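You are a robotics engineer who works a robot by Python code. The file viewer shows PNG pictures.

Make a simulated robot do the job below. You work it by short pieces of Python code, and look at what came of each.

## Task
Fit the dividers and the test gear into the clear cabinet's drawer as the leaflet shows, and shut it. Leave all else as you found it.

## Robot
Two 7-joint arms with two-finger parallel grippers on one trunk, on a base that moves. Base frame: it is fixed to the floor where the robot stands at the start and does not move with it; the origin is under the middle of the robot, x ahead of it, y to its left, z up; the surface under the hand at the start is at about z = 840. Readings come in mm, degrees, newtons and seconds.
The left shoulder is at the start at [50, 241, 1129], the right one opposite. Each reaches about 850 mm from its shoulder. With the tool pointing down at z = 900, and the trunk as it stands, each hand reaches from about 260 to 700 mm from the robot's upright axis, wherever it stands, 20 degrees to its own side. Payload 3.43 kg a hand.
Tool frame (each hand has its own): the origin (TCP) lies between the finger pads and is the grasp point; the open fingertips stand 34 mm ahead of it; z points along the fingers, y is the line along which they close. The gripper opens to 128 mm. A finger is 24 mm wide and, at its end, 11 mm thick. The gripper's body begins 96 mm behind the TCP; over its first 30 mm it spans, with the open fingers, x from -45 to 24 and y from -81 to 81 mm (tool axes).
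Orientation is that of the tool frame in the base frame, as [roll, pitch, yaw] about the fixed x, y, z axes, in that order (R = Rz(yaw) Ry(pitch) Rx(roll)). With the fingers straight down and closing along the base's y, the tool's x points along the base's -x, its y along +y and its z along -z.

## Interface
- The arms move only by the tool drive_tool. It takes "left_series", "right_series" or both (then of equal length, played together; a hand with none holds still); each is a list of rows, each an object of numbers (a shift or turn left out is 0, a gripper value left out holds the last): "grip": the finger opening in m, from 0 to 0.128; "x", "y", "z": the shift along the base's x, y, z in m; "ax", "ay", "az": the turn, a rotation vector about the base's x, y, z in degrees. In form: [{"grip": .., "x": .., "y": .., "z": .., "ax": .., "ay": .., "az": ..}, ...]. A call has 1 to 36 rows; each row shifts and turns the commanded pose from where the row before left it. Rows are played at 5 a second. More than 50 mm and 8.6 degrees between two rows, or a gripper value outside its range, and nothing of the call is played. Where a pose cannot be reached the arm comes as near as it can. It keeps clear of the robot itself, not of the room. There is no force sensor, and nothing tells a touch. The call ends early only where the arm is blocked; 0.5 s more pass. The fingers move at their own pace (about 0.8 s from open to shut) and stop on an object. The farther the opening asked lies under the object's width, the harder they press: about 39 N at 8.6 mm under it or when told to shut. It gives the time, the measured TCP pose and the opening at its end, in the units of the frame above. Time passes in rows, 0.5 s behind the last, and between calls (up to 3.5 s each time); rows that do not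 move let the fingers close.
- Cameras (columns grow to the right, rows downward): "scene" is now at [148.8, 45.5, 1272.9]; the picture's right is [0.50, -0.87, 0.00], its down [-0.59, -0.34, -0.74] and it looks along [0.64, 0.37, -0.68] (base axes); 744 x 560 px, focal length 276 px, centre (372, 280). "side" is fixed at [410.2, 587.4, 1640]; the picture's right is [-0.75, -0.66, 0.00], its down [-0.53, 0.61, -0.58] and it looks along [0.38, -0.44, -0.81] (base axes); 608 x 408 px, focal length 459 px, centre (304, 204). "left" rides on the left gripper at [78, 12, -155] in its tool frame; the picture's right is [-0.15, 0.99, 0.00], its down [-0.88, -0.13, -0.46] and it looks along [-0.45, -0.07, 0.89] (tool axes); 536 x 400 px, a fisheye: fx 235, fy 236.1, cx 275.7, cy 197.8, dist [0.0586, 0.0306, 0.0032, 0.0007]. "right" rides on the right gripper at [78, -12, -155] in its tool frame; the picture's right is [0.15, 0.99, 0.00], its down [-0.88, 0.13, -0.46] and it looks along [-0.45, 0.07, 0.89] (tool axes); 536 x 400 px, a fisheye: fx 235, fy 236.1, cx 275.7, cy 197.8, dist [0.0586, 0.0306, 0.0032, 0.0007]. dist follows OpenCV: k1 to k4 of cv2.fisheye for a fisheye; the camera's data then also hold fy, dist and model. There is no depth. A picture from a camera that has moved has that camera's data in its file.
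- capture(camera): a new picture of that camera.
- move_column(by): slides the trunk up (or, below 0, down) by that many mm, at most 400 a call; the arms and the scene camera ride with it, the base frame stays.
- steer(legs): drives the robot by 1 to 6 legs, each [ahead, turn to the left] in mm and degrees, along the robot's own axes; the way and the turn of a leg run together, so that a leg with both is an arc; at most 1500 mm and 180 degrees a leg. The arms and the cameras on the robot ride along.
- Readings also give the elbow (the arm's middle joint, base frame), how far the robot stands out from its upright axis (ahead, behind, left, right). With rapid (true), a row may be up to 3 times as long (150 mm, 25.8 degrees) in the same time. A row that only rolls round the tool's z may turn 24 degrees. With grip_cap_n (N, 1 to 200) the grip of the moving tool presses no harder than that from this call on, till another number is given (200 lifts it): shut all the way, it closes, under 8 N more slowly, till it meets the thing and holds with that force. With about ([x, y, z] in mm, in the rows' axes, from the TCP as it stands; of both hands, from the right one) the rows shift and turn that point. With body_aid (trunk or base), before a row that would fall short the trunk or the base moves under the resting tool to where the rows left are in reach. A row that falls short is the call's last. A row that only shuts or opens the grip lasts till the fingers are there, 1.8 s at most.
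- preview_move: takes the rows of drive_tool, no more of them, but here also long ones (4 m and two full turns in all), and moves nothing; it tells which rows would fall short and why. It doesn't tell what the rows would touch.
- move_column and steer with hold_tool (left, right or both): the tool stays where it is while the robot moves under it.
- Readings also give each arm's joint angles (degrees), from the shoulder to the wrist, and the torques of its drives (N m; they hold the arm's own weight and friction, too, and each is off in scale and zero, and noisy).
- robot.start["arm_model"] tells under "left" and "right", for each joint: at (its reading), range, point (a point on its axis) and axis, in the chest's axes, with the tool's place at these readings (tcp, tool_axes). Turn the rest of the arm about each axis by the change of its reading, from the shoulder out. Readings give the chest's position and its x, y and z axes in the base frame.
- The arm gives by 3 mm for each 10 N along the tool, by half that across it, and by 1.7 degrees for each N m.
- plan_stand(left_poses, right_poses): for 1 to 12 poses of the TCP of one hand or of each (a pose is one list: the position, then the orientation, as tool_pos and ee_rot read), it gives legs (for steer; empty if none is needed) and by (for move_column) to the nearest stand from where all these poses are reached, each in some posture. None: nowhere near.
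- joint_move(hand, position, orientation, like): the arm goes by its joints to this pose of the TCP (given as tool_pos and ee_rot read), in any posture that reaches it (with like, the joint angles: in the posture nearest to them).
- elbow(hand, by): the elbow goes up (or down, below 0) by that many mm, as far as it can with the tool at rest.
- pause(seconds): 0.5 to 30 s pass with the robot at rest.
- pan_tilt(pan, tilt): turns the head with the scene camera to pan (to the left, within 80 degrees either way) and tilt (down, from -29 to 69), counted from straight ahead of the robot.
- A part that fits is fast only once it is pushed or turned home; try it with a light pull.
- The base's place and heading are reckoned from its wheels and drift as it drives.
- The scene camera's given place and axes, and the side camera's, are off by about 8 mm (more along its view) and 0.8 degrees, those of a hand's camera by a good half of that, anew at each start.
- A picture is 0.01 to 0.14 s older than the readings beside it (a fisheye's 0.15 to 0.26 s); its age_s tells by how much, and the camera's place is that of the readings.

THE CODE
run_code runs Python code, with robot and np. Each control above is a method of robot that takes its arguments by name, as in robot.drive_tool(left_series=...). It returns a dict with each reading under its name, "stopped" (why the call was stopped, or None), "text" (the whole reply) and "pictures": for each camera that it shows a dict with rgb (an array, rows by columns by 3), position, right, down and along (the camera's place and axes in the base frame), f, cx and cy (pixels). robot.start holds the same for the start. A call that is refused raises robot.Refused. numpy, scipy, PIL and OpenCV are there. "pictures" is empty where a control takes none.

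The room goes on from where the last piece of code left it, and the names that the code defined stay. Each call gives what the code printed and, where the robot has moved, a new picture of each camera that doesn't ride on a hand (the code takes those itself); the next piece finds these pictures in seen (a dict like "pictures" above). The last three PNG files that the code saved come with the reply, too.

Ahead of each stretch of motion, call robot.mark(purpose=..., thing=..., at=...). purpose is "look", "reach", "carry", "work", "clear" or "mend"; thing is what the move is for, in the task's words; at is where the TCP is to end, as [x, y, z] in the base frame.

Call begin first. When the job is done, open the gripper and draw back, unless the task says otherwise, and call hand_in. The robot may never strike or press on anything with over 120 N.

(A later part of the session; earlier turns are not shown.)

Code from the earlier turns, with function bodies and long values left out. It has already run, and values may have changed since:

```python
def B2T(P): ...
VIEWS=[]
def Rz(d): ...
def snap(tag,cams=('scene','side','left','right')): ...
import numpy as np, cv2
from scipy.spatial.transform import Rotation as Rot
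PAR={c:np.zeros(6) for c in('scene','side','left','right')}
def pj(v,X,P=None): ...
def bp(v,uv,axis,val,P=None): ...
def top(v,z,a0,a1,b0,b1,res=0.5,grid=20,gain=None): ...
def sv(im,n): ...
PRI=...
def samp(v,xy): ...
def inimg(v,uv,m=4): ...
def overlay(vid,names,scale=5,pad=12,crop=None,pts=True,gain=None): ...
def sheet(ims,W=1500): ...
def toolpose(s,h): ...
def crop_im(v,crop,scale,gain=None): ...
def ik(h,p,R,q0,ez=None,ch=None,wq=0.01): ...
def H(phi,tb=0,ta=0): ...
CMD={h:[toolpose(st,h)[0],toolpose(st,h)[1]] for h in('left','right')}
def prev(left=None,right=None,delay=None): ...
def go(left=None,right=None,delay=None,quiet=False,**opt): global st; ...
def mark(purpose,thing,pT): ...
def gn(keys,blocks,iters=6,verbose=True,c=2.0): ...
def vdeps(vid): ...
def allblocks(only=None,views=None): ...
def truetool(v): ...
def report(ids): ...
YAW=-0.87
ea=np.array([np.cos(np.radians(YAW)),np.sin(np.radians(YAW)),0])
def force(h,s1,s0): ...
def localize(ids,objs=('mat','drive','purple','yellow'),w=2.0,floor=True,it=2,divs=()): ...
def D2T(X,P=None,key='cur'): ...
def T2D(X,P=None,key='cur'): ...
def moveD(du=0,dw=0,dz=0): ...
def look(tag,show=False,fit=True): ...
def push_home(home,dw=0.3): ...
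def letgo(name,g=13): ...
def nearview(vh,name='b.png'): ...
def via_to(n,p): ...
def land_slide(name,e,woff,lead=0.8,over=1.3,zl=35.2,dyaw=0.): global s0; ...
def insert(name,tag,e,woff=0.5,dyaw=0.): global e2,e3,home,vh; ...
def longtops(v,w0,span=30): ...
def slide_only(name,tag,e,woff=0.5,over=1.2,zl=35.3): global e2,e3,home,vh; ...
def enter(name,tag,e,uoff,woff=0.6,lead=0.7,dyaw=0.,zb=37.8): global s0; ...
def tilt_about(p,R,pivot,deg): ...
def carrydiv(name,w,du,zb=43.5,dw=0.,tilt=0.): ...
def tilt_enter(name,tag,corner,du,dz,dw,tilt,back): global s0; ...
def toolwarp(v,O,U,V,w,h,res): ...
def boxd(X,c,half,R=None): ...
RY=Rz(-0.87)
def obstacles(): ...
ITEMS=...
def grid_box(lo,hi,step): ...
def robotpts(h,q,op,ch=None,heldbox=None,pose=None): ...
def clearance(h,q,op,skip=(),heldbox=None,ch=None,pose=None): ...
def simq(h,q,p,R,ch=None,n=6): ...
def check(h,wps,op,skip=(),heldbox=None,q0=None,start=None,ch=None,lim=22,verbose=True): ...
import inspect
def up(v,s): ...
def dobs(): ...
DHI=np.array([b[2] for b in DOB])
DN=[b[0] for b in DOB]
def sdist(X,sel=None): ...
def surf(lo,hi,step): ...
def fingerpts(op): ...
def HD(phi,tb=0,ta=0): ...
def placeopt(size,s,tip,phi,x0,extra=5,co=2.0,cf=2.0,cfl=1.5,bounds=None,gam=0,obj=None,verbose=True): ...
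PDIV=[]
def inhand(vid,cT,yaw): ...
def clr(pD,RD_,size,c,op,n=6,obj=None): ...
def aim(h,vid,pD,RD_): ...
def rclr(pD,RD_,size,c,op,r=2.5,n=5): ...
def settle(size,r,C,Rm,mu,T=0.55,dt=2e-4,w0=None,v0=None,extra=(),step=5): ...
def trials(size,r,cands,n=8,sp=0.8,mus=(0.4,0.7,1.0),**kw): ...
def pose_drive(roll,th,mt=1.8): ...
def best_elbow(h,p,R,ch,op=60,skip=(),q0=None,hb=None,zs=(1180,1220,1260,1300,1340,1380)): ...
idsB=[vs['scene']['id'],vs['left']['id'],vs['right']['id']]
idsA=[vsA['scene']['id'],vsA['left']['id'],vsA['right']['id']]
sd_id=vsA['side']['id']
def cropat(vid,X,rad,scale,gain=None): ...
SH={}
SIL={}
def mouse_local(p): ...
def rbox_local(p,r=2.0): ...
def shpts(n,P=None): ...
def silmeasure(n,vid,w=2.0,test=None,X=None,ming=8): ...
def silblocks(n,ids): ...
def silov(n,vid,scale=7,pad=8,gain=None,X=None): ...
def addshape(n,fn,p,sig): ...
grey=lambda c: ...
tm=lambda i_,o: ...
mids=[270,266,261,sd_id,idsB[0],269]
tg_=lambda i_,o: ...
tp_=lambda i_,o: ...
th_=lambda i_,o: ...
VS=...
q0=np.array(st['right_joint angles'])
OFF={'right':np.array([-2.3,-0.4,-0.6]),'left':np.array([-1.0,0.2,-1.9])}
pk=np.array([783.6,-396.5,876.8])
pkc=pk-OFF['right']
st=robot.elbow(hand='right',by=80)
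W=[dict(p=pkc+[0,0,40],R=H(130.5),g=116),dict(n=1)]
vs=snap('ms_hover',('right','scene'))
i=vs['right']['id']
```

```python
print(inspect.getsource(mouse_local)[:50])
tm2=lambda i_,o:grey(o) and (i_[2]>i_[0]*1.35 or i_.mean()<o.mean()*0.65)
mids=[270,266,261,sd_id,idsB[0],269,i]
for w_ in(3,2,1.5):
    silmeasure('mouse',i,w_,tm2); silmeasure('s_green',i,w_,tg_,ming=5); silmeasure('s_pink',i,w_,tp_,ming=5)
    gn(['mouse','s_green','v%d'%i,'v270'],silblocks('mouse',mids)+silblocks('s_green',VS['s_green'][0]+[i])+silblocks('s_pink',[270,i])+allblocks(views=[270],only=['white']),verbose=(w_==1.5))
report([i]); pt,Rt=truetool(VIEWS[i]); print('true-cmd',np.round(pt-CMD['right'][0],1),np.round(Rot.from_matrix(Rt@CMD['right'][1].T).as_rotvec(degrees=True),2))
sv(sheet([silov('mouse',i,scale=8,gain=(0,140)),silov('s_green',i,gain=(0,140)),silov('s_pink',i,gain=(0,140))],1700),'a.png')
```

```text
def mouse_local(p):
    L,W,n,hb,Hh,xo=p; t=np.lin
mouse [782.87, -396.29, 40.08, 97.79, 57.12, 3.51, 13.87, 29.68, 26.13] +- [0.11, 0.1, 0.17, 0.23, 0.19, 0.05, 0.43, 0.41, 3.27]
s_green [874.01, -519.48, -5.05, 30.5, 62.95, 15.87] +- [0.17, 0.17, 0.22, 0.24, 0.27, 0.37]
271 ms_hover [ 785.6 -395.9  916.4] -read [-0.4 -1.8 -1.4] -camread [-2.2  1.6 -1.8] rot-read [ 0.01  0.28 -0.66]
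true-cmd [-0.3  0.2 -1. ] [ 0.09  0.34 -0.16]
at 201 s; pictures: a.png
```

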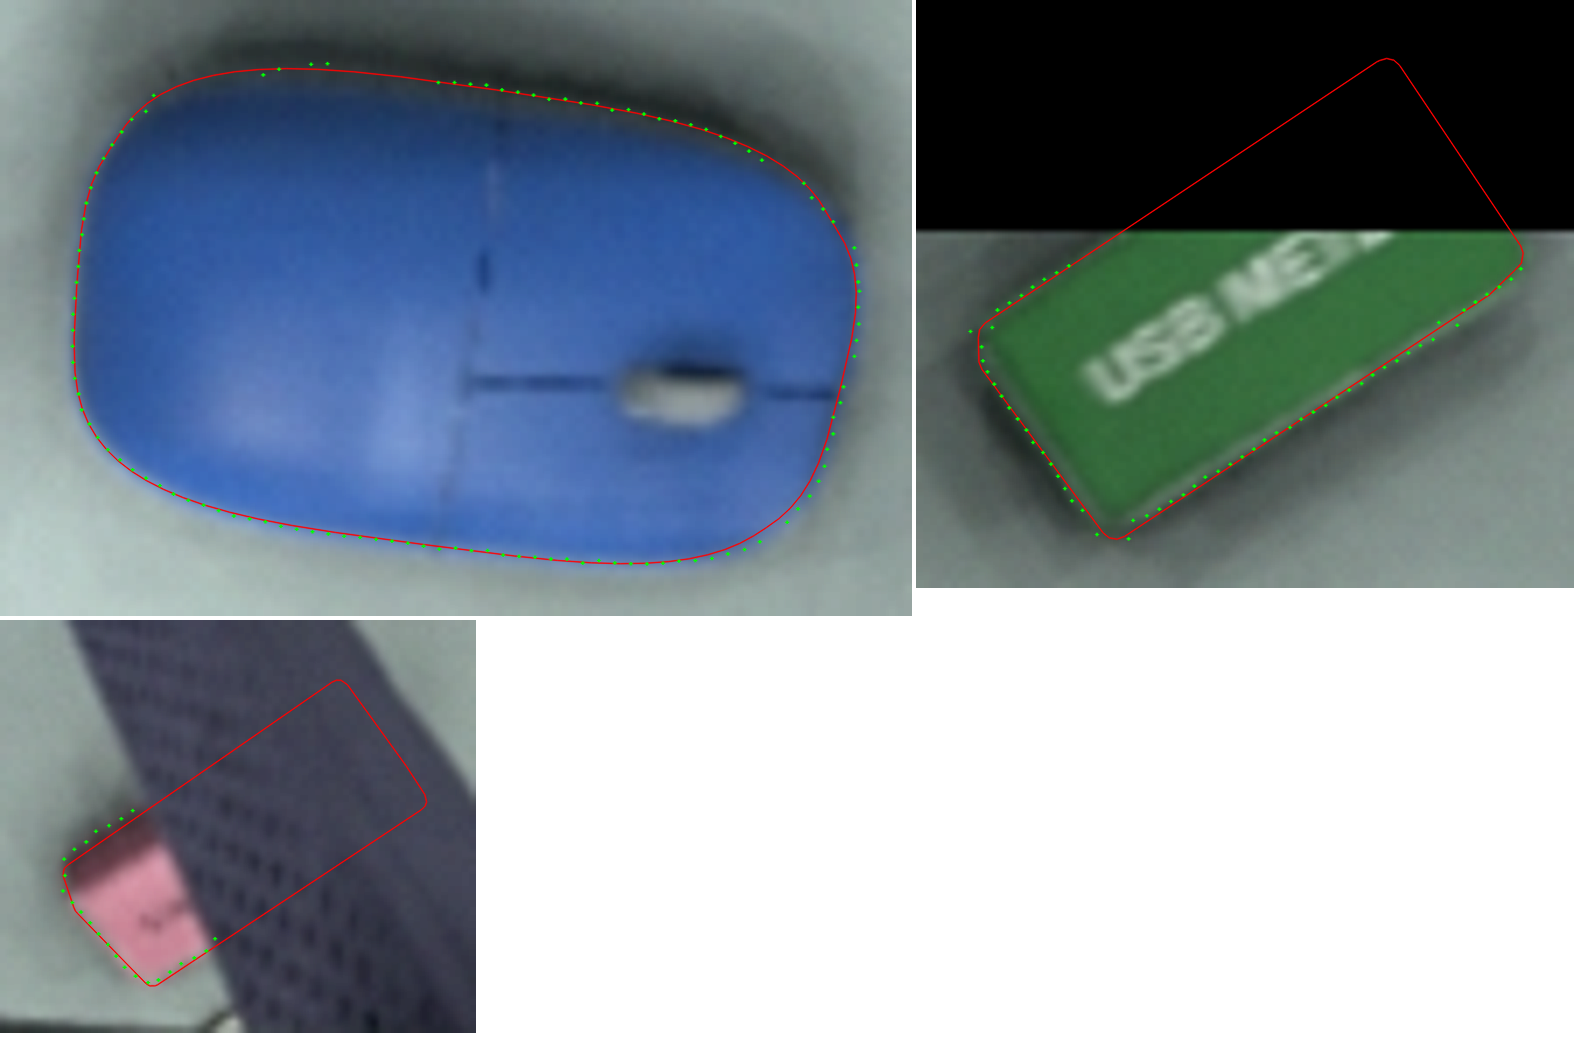

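```python
pkc=np.array([783.2,-396.5,877.8])
go(right=[dict(p=pkc+[0,0,14],R=H(130.3),v=30),dict(p=pkc,v=14),dict(n=1)])
v0=snap('ms_pre',('right',))['right']['id']
go(right=[dict(g=87)],grip_cap_n=30)
vs=snap('ms_grip',('right',)); ig=vs['right']['id']
for k in(v0,ig):
    for w_ in(3,2,1.5):
        silmeasure('mouse',k,w_,tm2)
        gn(['v%d'%k],silblocks('mouse',[k]),verbose=False)
report([v0,ig])
sv(sheet([silov('mouse',k,scale=5,pad=25,gain=(0,140)) for k in(v0,ig)],1800),'a.png')
```

```text
right cmd [ 783.2 -396.5  877.8] err [ 0.6  2.  -1.3] [0.22 0.05 0.2 ] open 116.0 q [90, 42, -114, 56, 104, -70, -118] elb [ 503. -435. 1212.] tq [19.58, 0.98, 4.63, 0.24, -0.41, 0.26, -0.15]
right cmd [ 783.2 -396.5  877.8] err [ 0.7  1.9 -1.2] [ 0.14 -0.01  0.2 ] open 98.2 q [90, 42, -114, 56, 104, -70, -118] elb [ 503. -435. 1212.] tq [19.06, 0.79, 4.86, 0.1, -0.34, 0.19, -0.18]
273 ms_pre [ 782.1 -396.1  875.9] -read [-1.7 -1.6 -0.6] -camread [-4.  -0.2 -1.9] rot-read [-0.    0.07 -0.2 ]
274 ms_grip [ 782.9 -396.2  875.6] -read [-1.  -1.6 -1. ] -camread [-3.3 -0.4 -2.2] rot-read [ 0.02  0.04 -0.2 ]
at 204 s; pictures: scene, side, a.png
```

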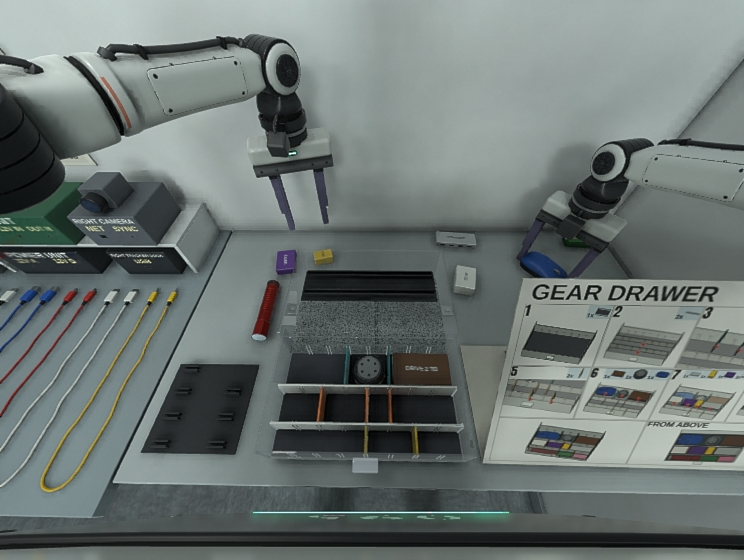

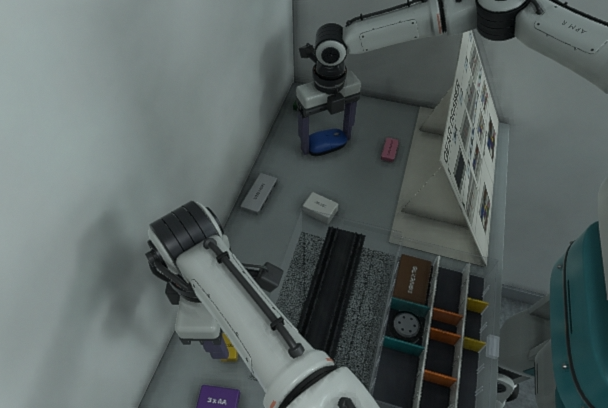

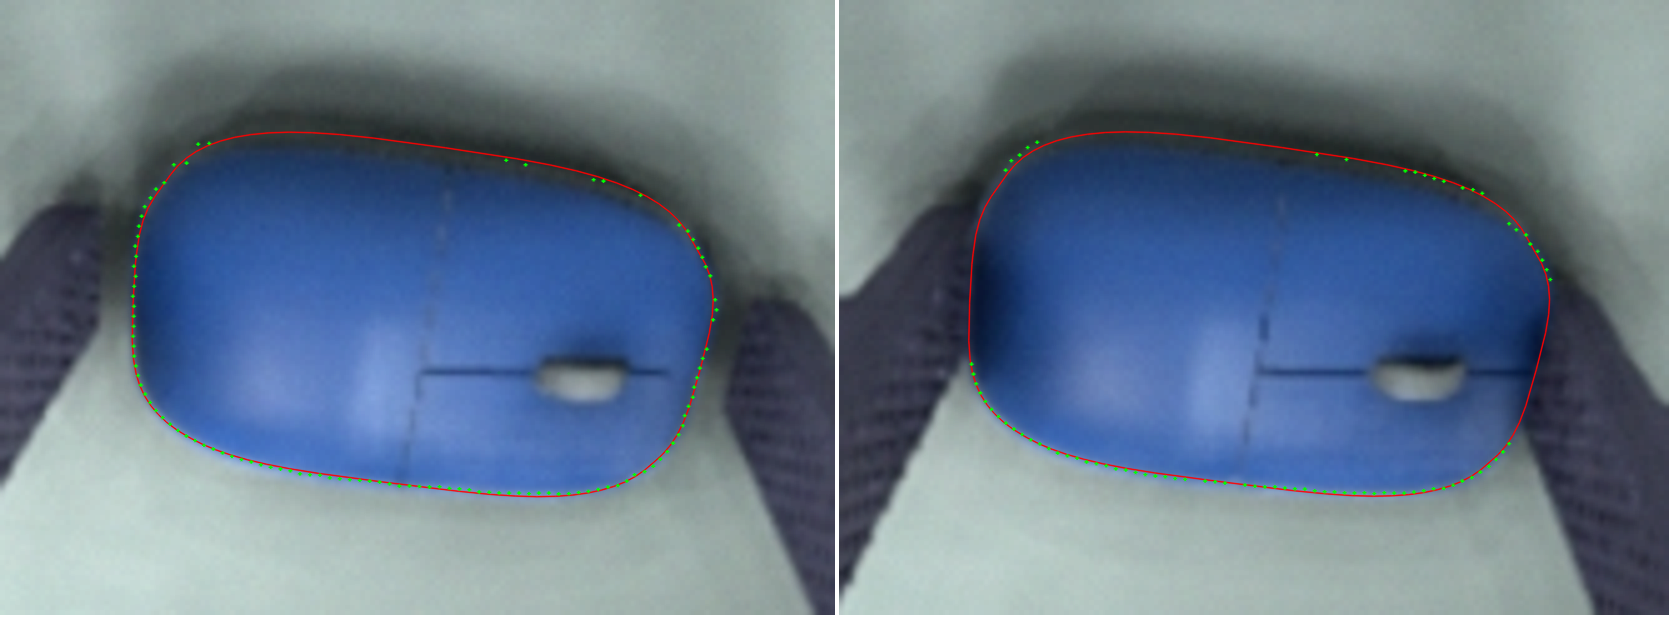

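```python
def dense_hull(X,step=2.0):
    from scipy.spatial import ConvexHull
    hh=ConvexHull(X); E=set()
    for s_ in hh.simplices:
        for a_,b_ in((0,1),(1,2),(0,2)): E.add(tuple(sorted((s_[a_],s_[b_]))))
    out=[X[hh.vertices]]
    for a_,b_ in E:
        n=int(np.linalg.norm(X[a_]-X[b_])/step)
        if n>1: out.append(X[a_]+(X[b_]-X[a_])*np.linspace(0,1,n+1)[1:-1,None])
    return np.vstack(out)
def oclr(pD,RD_,O,op,n=4):
    do=sdist(pD+O@RD_.T); df=sdist(pD+fingerpts(op)@RD_.T)
    return [(DN[k],round(float(do[k]),1)) for k in np.argsort(do)[:n]],[('f:'+DN[k],round(float(df[k]),1)) for k in np.argsort(df)[:3]]
def lowest(O,R,uc,wc,op,cf=2.0):
    """tool place with the item's plan centred on (uc,wc), as low as the fingers allow"""
    Q=O@R.T; p=np.array([uc-(Q[:,0].max()+Q[:,0].min())/2,wc-(Q[:,1].max()+Q[:,1].min())/2,125.]); F=fingerpts(op)@R.T; F=F[F[:,2]<F[:,2].min()+62]
    for stp in(4,1,0.25):
        while sdist(p-[0,0,stp]+F).min()>cf and (p+Q)[:,2].min()-stp>1.5: p[2]-=stp
    return p
pt,Rt=truetool(VIEWS[ig]); pm=PAR['mouse']
Xl=mouse_local([99.3,59,3.5,13.5,30,20])@Rz(pm[2]).T+[pm[0],pm[1],838.6]
Om=dense_hull((Xl-pt)@Rt); Om[:,1]-=(Om[:,1].max()+Om[:,1].min())/2; print(Om.min(0),Om.max(0))
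for ta in(9,10,11,12,13):
    R=H(0,0,ta); p=lowest(Om,R,130.9,91.3,103.5); Z=(p+Om@R.T)[:,2]
    print(ta,np.round(p,1),'low',round(Z.min(),1),'bottom centre',round((p+R@[0,0,37])[2],1),oclr(p,R,Om,103.5))
R=H(0,0,11.5); p=lowest(Om,R,130.9,91.3,103.5); PD=D2T(p); RD=RY@R; p0=CMD['right'][0].copy()
hb=grid_box(Om.min(0),Om.max(0),8); hv=PD-OFF['right']+[0,0,30]
W=[dict(p=p0+[0,0,22],v=22),dict(p=p0+[-3,5,70],r=10),dict(p=[735,-220,1000],R=H(85),r=15),dict(p=[575,60,1005],R=H(18,0,6),r=15),dict(p=hv+[0,-2,22],R=RD,r=6),dict(p=hv),dict(n=1)]
ITEMS.pop('mouse'); q=check('right',W,99,heldbox=hb,skip=('table',),lim=40); prev(right=W)
```

```text
[-29.38264059 -49.65811358   7.04854261] [29.6466636  49.65811358 37.13229582]
9 [131.   86.7  89.2] low 45.0 bottom centre 52.7 ([('left', 3.9), ('back', 5.4), ('T1', 8.2), ('cab', 10.4)], [('f:left', 2.1), ('f:T1', 6.6), ('f:rib', 23.0)])
10 [131.   86.2  88.2] low 43.3 bottom centre 51.8 ([('left', 3.9), ('back', 5.4), ('T1', 7.2), ('L2', 10.4)], [('f:left', 2.1), ('f:T1', 4.6), ('f:rib', 22.2)])
11 [131.   85.7  87.2] low 41.6 bottom centre 50.9 ([('left', 3.9), ('back', 5.4), ('T1', 6.5), ('L2', 9.5)], [('f:left', 2.2), ('f:T1', 2.7), ('f:rib', 21.7)])
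12 [131.   85.2  87.5] low 41.1 bottom centre 51.3 ([('left', 4.2), ('back', 5.4), ('T1', 6.6), ('L2', 9.4)], [('f:T1', 2.0), ('f:left', 3.4), ('f:rib', 21.5)])
13 [131.   84.7  88.5] low 41.4 bottom centre 52.4 ([('left', 5.0), ('back', 5.4), ('T1', 6.9), ('L2', 9.8)], [('f:T1', 2.1), ('f:left', 5.4), ('f:rib', 21.5)])
right 23 rows; ik err 0.0 q [114, -2, -116, 104, 108, -49, 96] elbow [ 545. -216. 1338.] 
    [('held', 'dback', 9.8, 21), ('held', 'cabinet', 10.0, 21), ('finger', 'dback', 22.9, 21), ('finger', 'cabinet', 27.1, 21), ('held', 'rack', 27.2, 14), ('held', 'dleft', 29.3, 21), ('finger', 'rack', 30.1, 15), ('held', 'T1', 32.0, 21), ('finger', 'T1', 32.3, 21), ('held', 'L2', 32.3, 21), ('finger', 'dleft', 32.4, 22), ('held', 'O2', 37.7, 21)]
23 rows: every row is in reach
at 204 s; pictures: scene, side
```

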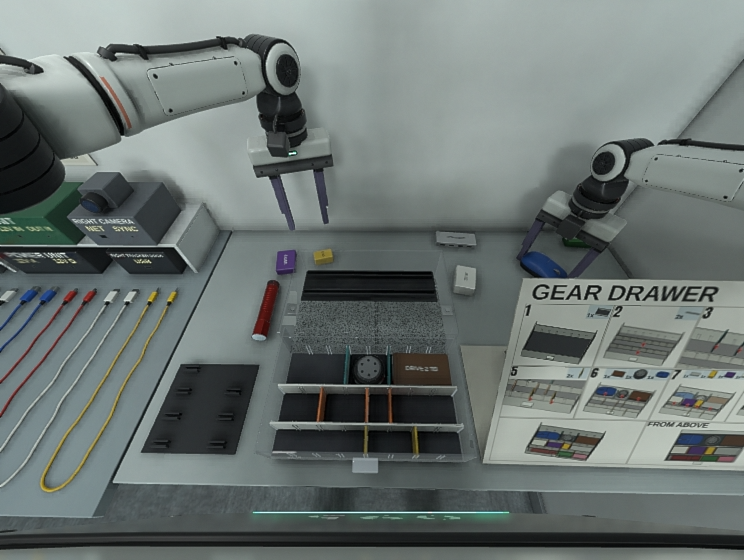

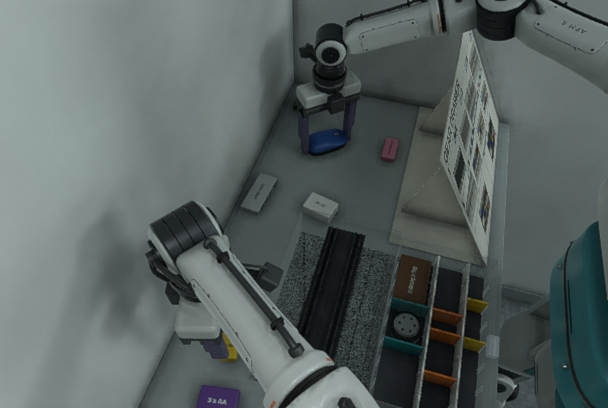

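```python
mark('carry','mouse',PD-OFF['right'])
go(right=W)
def loc(i,divs=None,w=4):
    divs=divs or PDIV
    localize([i],objs=(),divs=divs,w=w,it=1,floor=False); localize([i],objs=(),divs=divs,w=2,it=2); report([i])
    h=VIEWS[i]['cam']; pt,Rt=truetool(VIEWS[i]); print('true-cmd',np.round(pt-CMD[h][0],1),np.round(Rot.from_matrix(Rt@CMD[h][1].T).as_rotvec(degrees=True),2)); return pt,Rt
vs=snap('ms_over',('right',)); i=vs['right']['id']; pt,Rt=loc(i)
sv(overlay(i,PDIV,scale=3,crop=(30,0,520,300)),'a.png')
sv(silov('x',i,scale=6,pad=25,gain=(0,170),X=pt+Om@Rt.T),'b.png')
```

```text
right cmd [542.9  96.2 964.9] err [ 0.1  1.8 -0.1] [-0.   -0.2   0.07] open 98.2 q [117, -3, -118, 103, 113, -46, 95] elb [ 539. -206. 1350.] tq [14.71, 4.47, 5.48, -0.72, -0.36, 0.52, -0.22]
275 ms_over [541.4  95.7 968.4] -read [-1.6 -2.3  3.6] -camread [-1.3 -3.5  1.9] rot-read [ 0.03  0.07 -0.13]
true-cmd [-1.5 -0.5  3.5] [ 0.03 -0.13 -0.06]
at 208 s; pictures: scene, side, a.png, b.png
```

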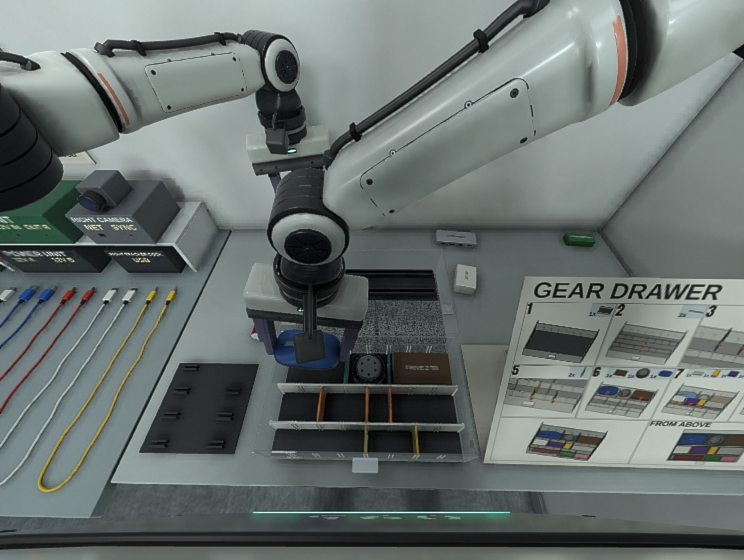

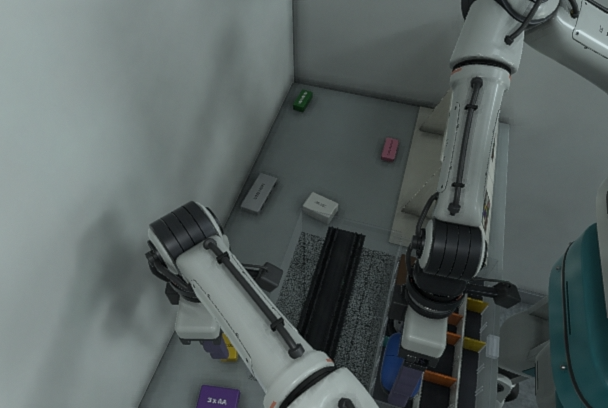

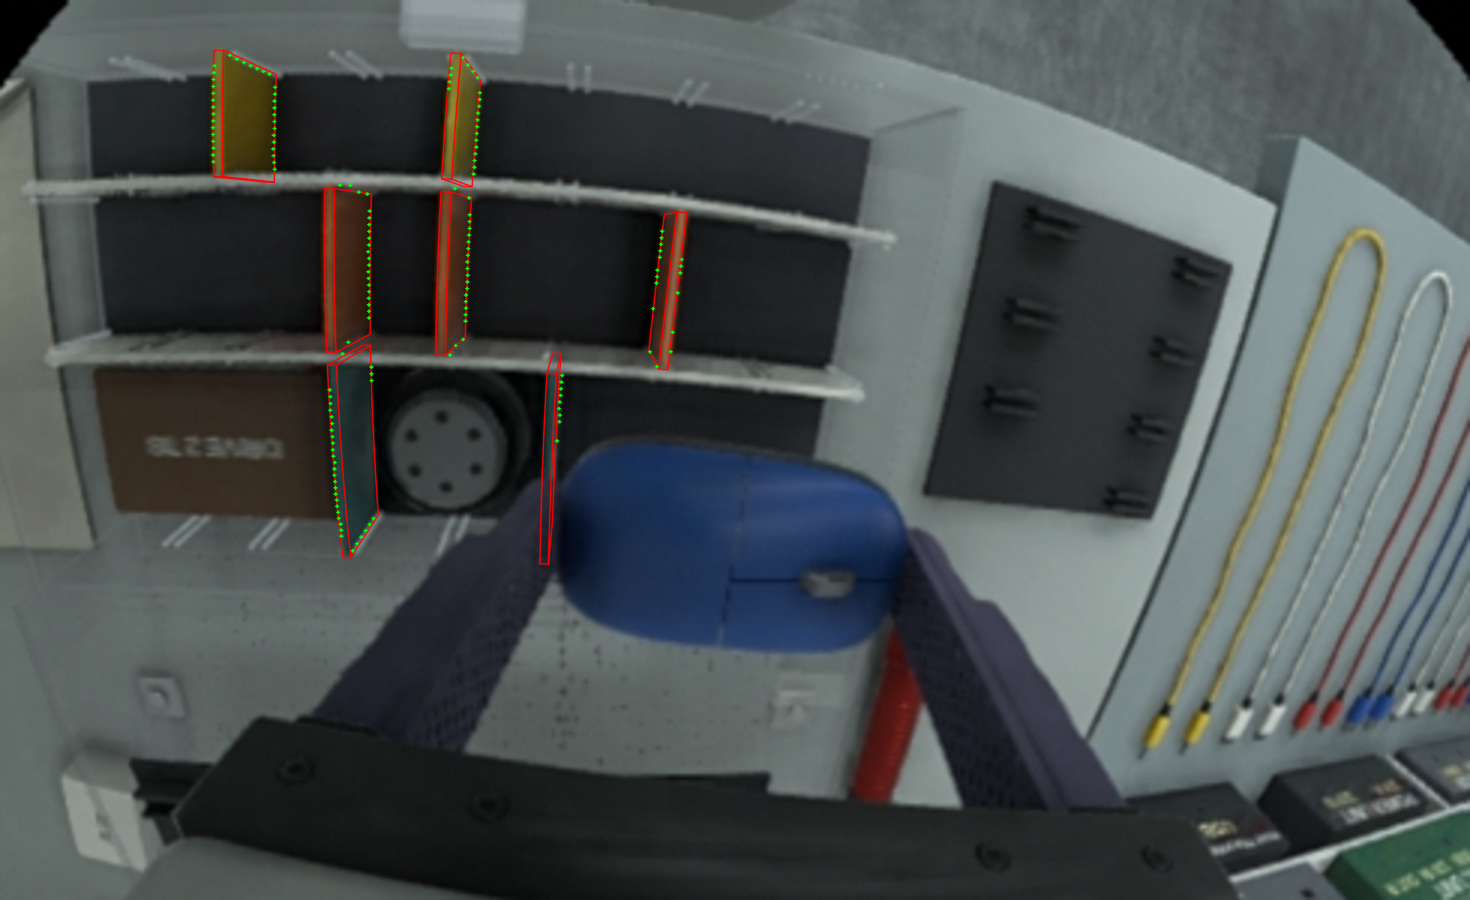

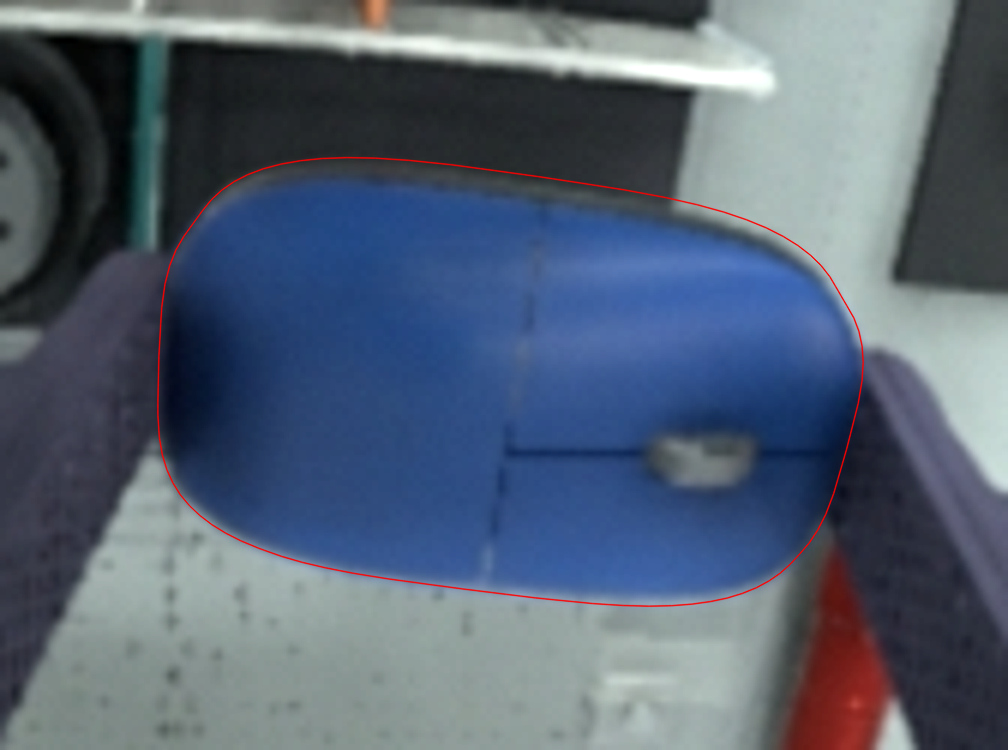

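```python
pa,Ra=aim('right',i,p,R); pa[2]+=1.0; s0=st
go(right=[dict(p=pa+[0,0,10],R=Ra,v=25),dict(p=pa,v=10),dict(n=1)])
print('force',np.round(force('right',st,s0),1))
vs=snap('ms_low',('right',)); i=vs['right']['id']; pt,Rt=loc(i,w=3)
print('true-target',np.round(T2D(pt)-p,1),oclr(T2D(pt),RY.T@Rt,Om,103.5))
sv(overlay(i,PDIV,scale=3,crop=(30,0,520,300)),'a.png')
```

```text
right cmd [542.1  96.2 931.8] err [0.6 1.3 4. ] [ 1.22 -0.25  0.21] open 98.2 q [114, -5, -121, 103, 109, -42, 96] elb [ 541. -203. 1337.] tq [10.85, 1.75, 2.46, 0.22, -0.4, 0.01, -0.18]
force [  0.5   1.  -12.8  -0.   -0.   -0. ]
276 ms_low [541.4  95.6 936.6] -read [-1.3 -1.9  0.8] -camread [-1.2 -2.3 -0.5] rot-read [ 0.21  0.08 -0.11]
true-cmd [-0.7 -0.6  4.8] [ 1.44 -0.17  0.1 ]
true-target [ 0.8 -0.1  2.3] ([('back', 4.6), ('left', 4.6), ('T1', 7.8), ('cab', 9.6)], [('f:T1', 2.8), ('f:left', 6.0), ('f:rib', 20.8)])
at 209 s; pictures: scene, side, a.png
```

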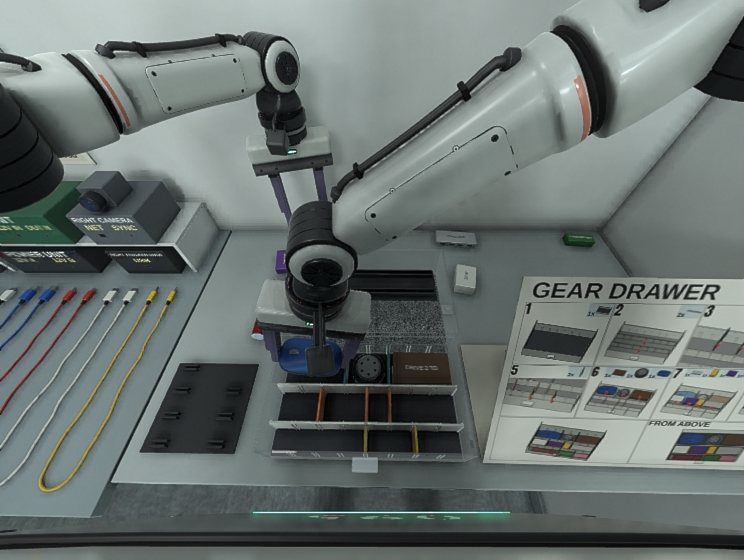

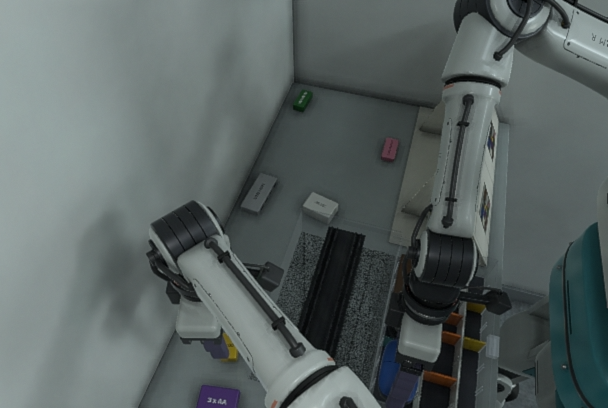

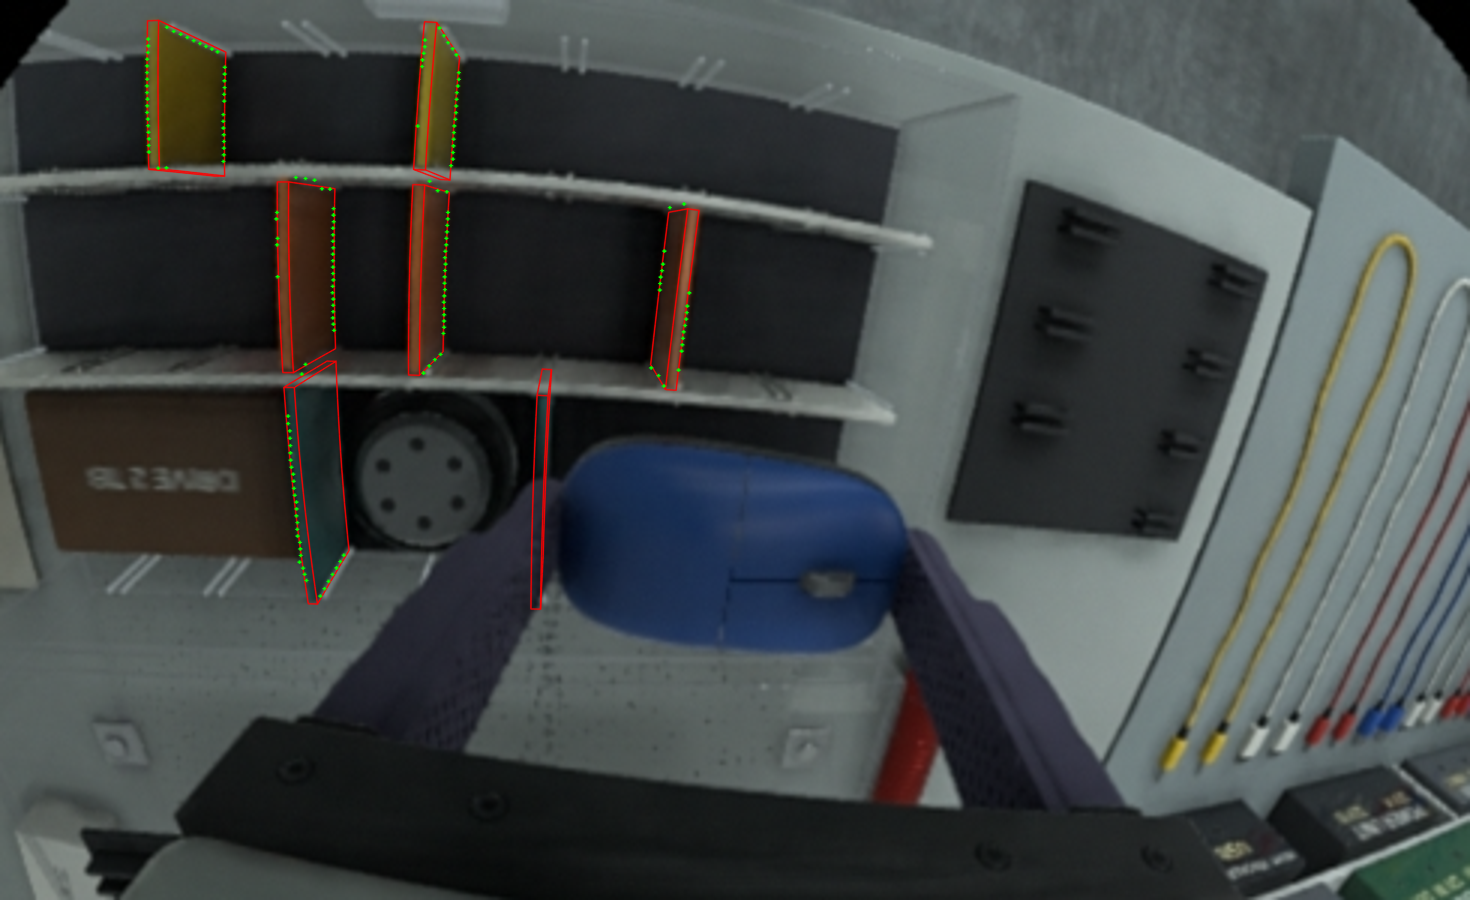

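```python
p0=CMD['right'][0].copy()
go(right=[dict(p=p0+[-0.5,0,4.6],R=Rot.from_rotvec(ea*np.radians(2.0)).as_matrix()@CMD['right'][1]),dict(n=1)])
f=force('right',st,s0); print('force',np.round(f,1))
i2=snap('ms_low2',('right',))['right']['id']; pt,Rt=loc(i2,w=3)
for n in('back','left','right'): DHI[DN.index(n),2]=68
cl=oclr(T2D(pt),RY.T@Rt,Om,103.5); print(np.round(T2D(pt),1),cl)
Q=T2D(pt)+Om@(RY.T@Rt).T; print('plan',Q.min(0),Q.max(0))
if f[2]>-5 and Q[:,0].min()>99.5 and Q[:,0].max()<162.3 and Q[:,1].min()>40 and Q[:,1].max()<143:
    mark('clear','mouse',CMD['right'][0]+[0,0,60])
    go(right=[dict(g=104.5),dict(n=1)])
    vs=snap('ms_rel'); sv(np.array(up(vs['right'],2.5)),'a.png')
v=VIEWS[i]
for uv in((1015/3+30-.33,97/3-.33),):
    for w_ in(145.1,148.1): print('front-left top corner',np.round(T2D(bp(v,np.array(uv),1,D2T([0,w_,0])[1])),1))
```

```text
right cmd [541.6  96.2 936.4] err [0.6 0.6 0.9] [ 0.22 -0.33 -0.09] open 98.2 q [115, -4, -122, 104, 108, -41, 97] elb [ 541. -205. 1338.] tq [12.99, 2.09, 5.31, -0.19, -0.2, 0.48, -0.25]
force [-1.   0.8 -3.9 -0.  -0.   0. ]
277 ms_low2 [541.3  94.9 937.5] -read [-1.  -1.9  0.2] -camread [-0.7 -4.2 -0.9] rot-read [-0.21  0.14  0.14]
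true-cmd [-0.3 -1.3  1.1] [ 0.01 -0.19  0.05]
[131.7  84.6  90.2] ([('left', 4.0), ('back', 4.7), ('T1', 7.8), ('cab', 9.7)], [('f:left', 1.7), ('f:T1', 3.3), ('f:rib', 21.0)])
plan [102.09027686  41.79018902  42.77009069] [161.11222317 141.15358785  85.51203452]
right cmd [541.6  96.2 936.4] err [ 1.1 -0.5  1.1] [ 0.02 -0.23  0.01] open 103.7 q [115, -4, -122, 104, 108, -41, 97] elb [ 542. -209. 1338.] tq [13.83, 2.66, 6.51, -1.12, -0.45, 2.2, -0.16]
front-left top corner [ -1.9 145.1  69.5]
front-left top corner [ -3.5 148.   64.7]
at 211 s; pictures: scene, side, a.png
```

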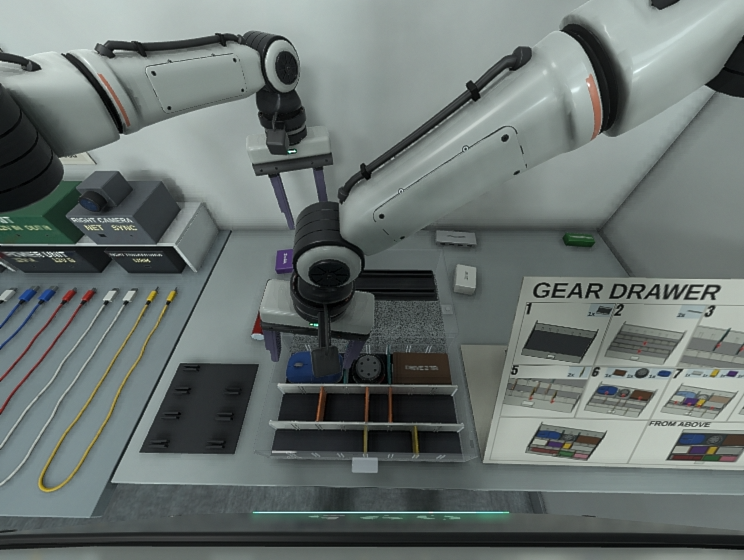

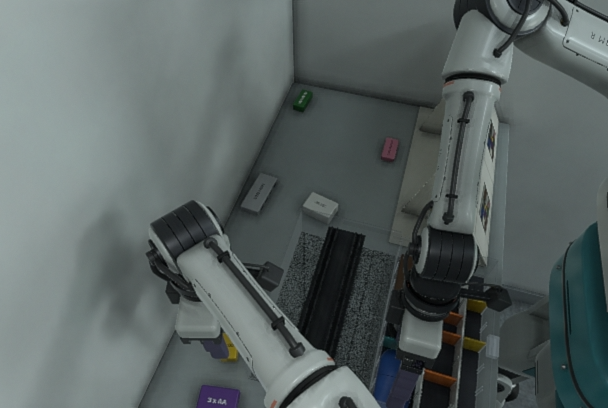

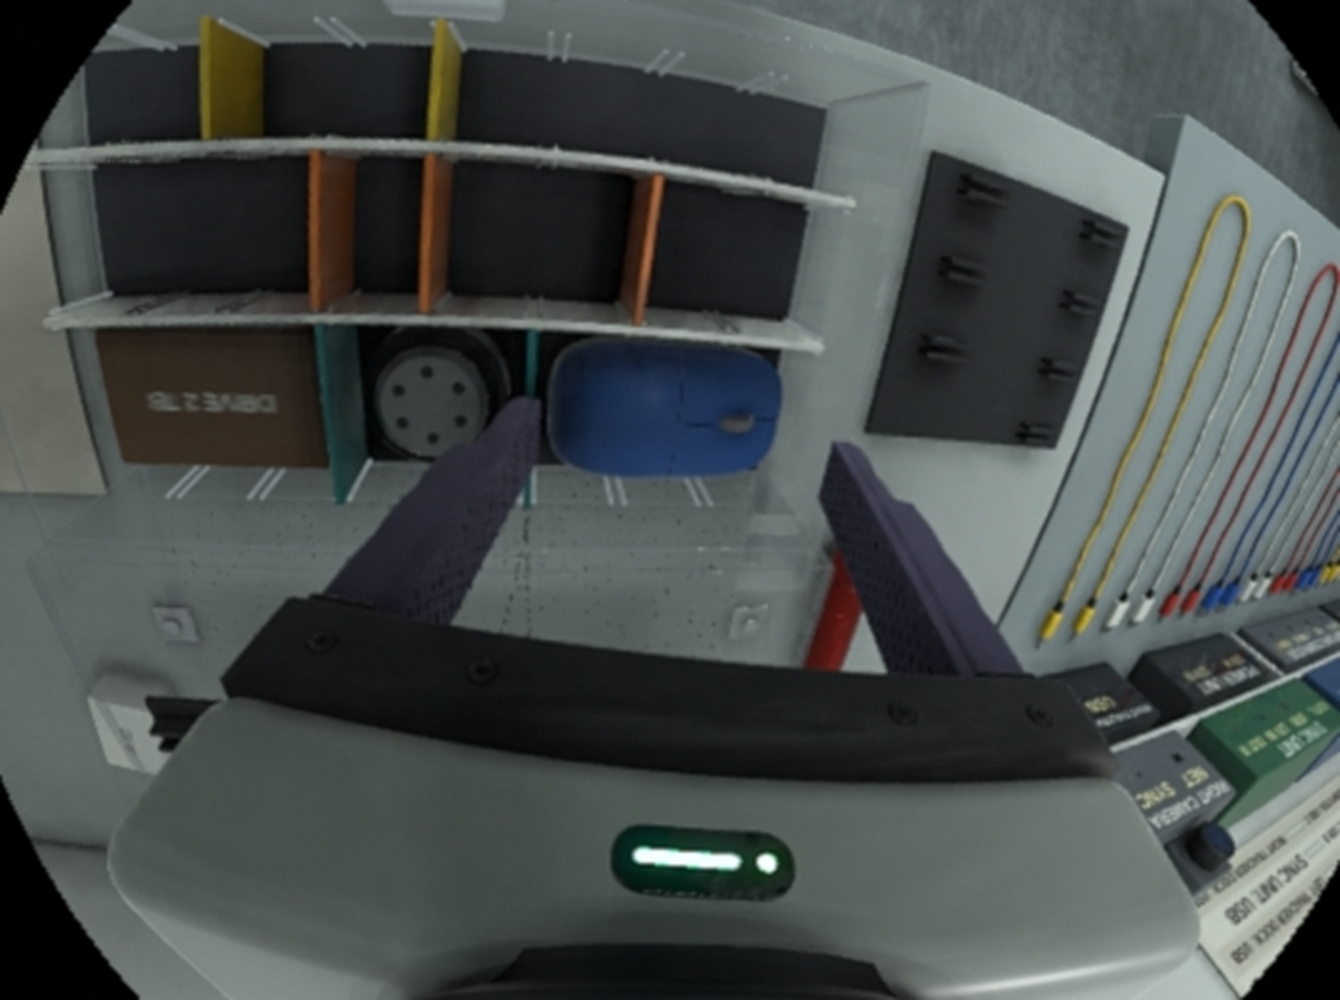

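```python
DHI[DN.index('front'),2]=68.5
i=vs['right']['id']; pt,Rt=loc(i,w=3)
cT=D2T([131,91,0]); Xf=mouse_local(PAR['mouse'][3:])@Rz(YAW-90).T+cT
Xd=rbox_local([59.5,100,16],2.5)@Rz(YAW).T+D2T([132,-93,0])
a1=sheet([silov('x',k,scale=s_,pad=10,X=X_,gain=(0,170)) for k,s_ in((i,6),(vs['scene']['id'],10)) for X_ in(Xf,Xd)],1500)
sv(a1,'a.png')
ims=[top(VIEWS[k],852,850,940,-275,-150,res=0.2,grid=10,gain=(20,170)) for k in(270,271,269,265,sd_id,idsB[0])]
sv(sheet(ims,1900),'b.png')
ims=[top(VIEWS[k],838.6,880,950,-620,-150,res=0.3,grid=10,gain=(20,170)) for k in(270,271,idsB[0],sd_id)]
sv(np.vstack(ims),'c.png')
```

```text
281 ms_rel [541.1  93.2 936.6] -read [-1.6 -2.5 -0.9] -camread [-2.  -2.3 -0.8] rot-read [0.12 0.1  0.09]
true-cmd [-0.5 -3.   0.2] [ 0.15 -0.13  0.1 ]
at 211 s; pictures: a.png, b.png, c.png
```

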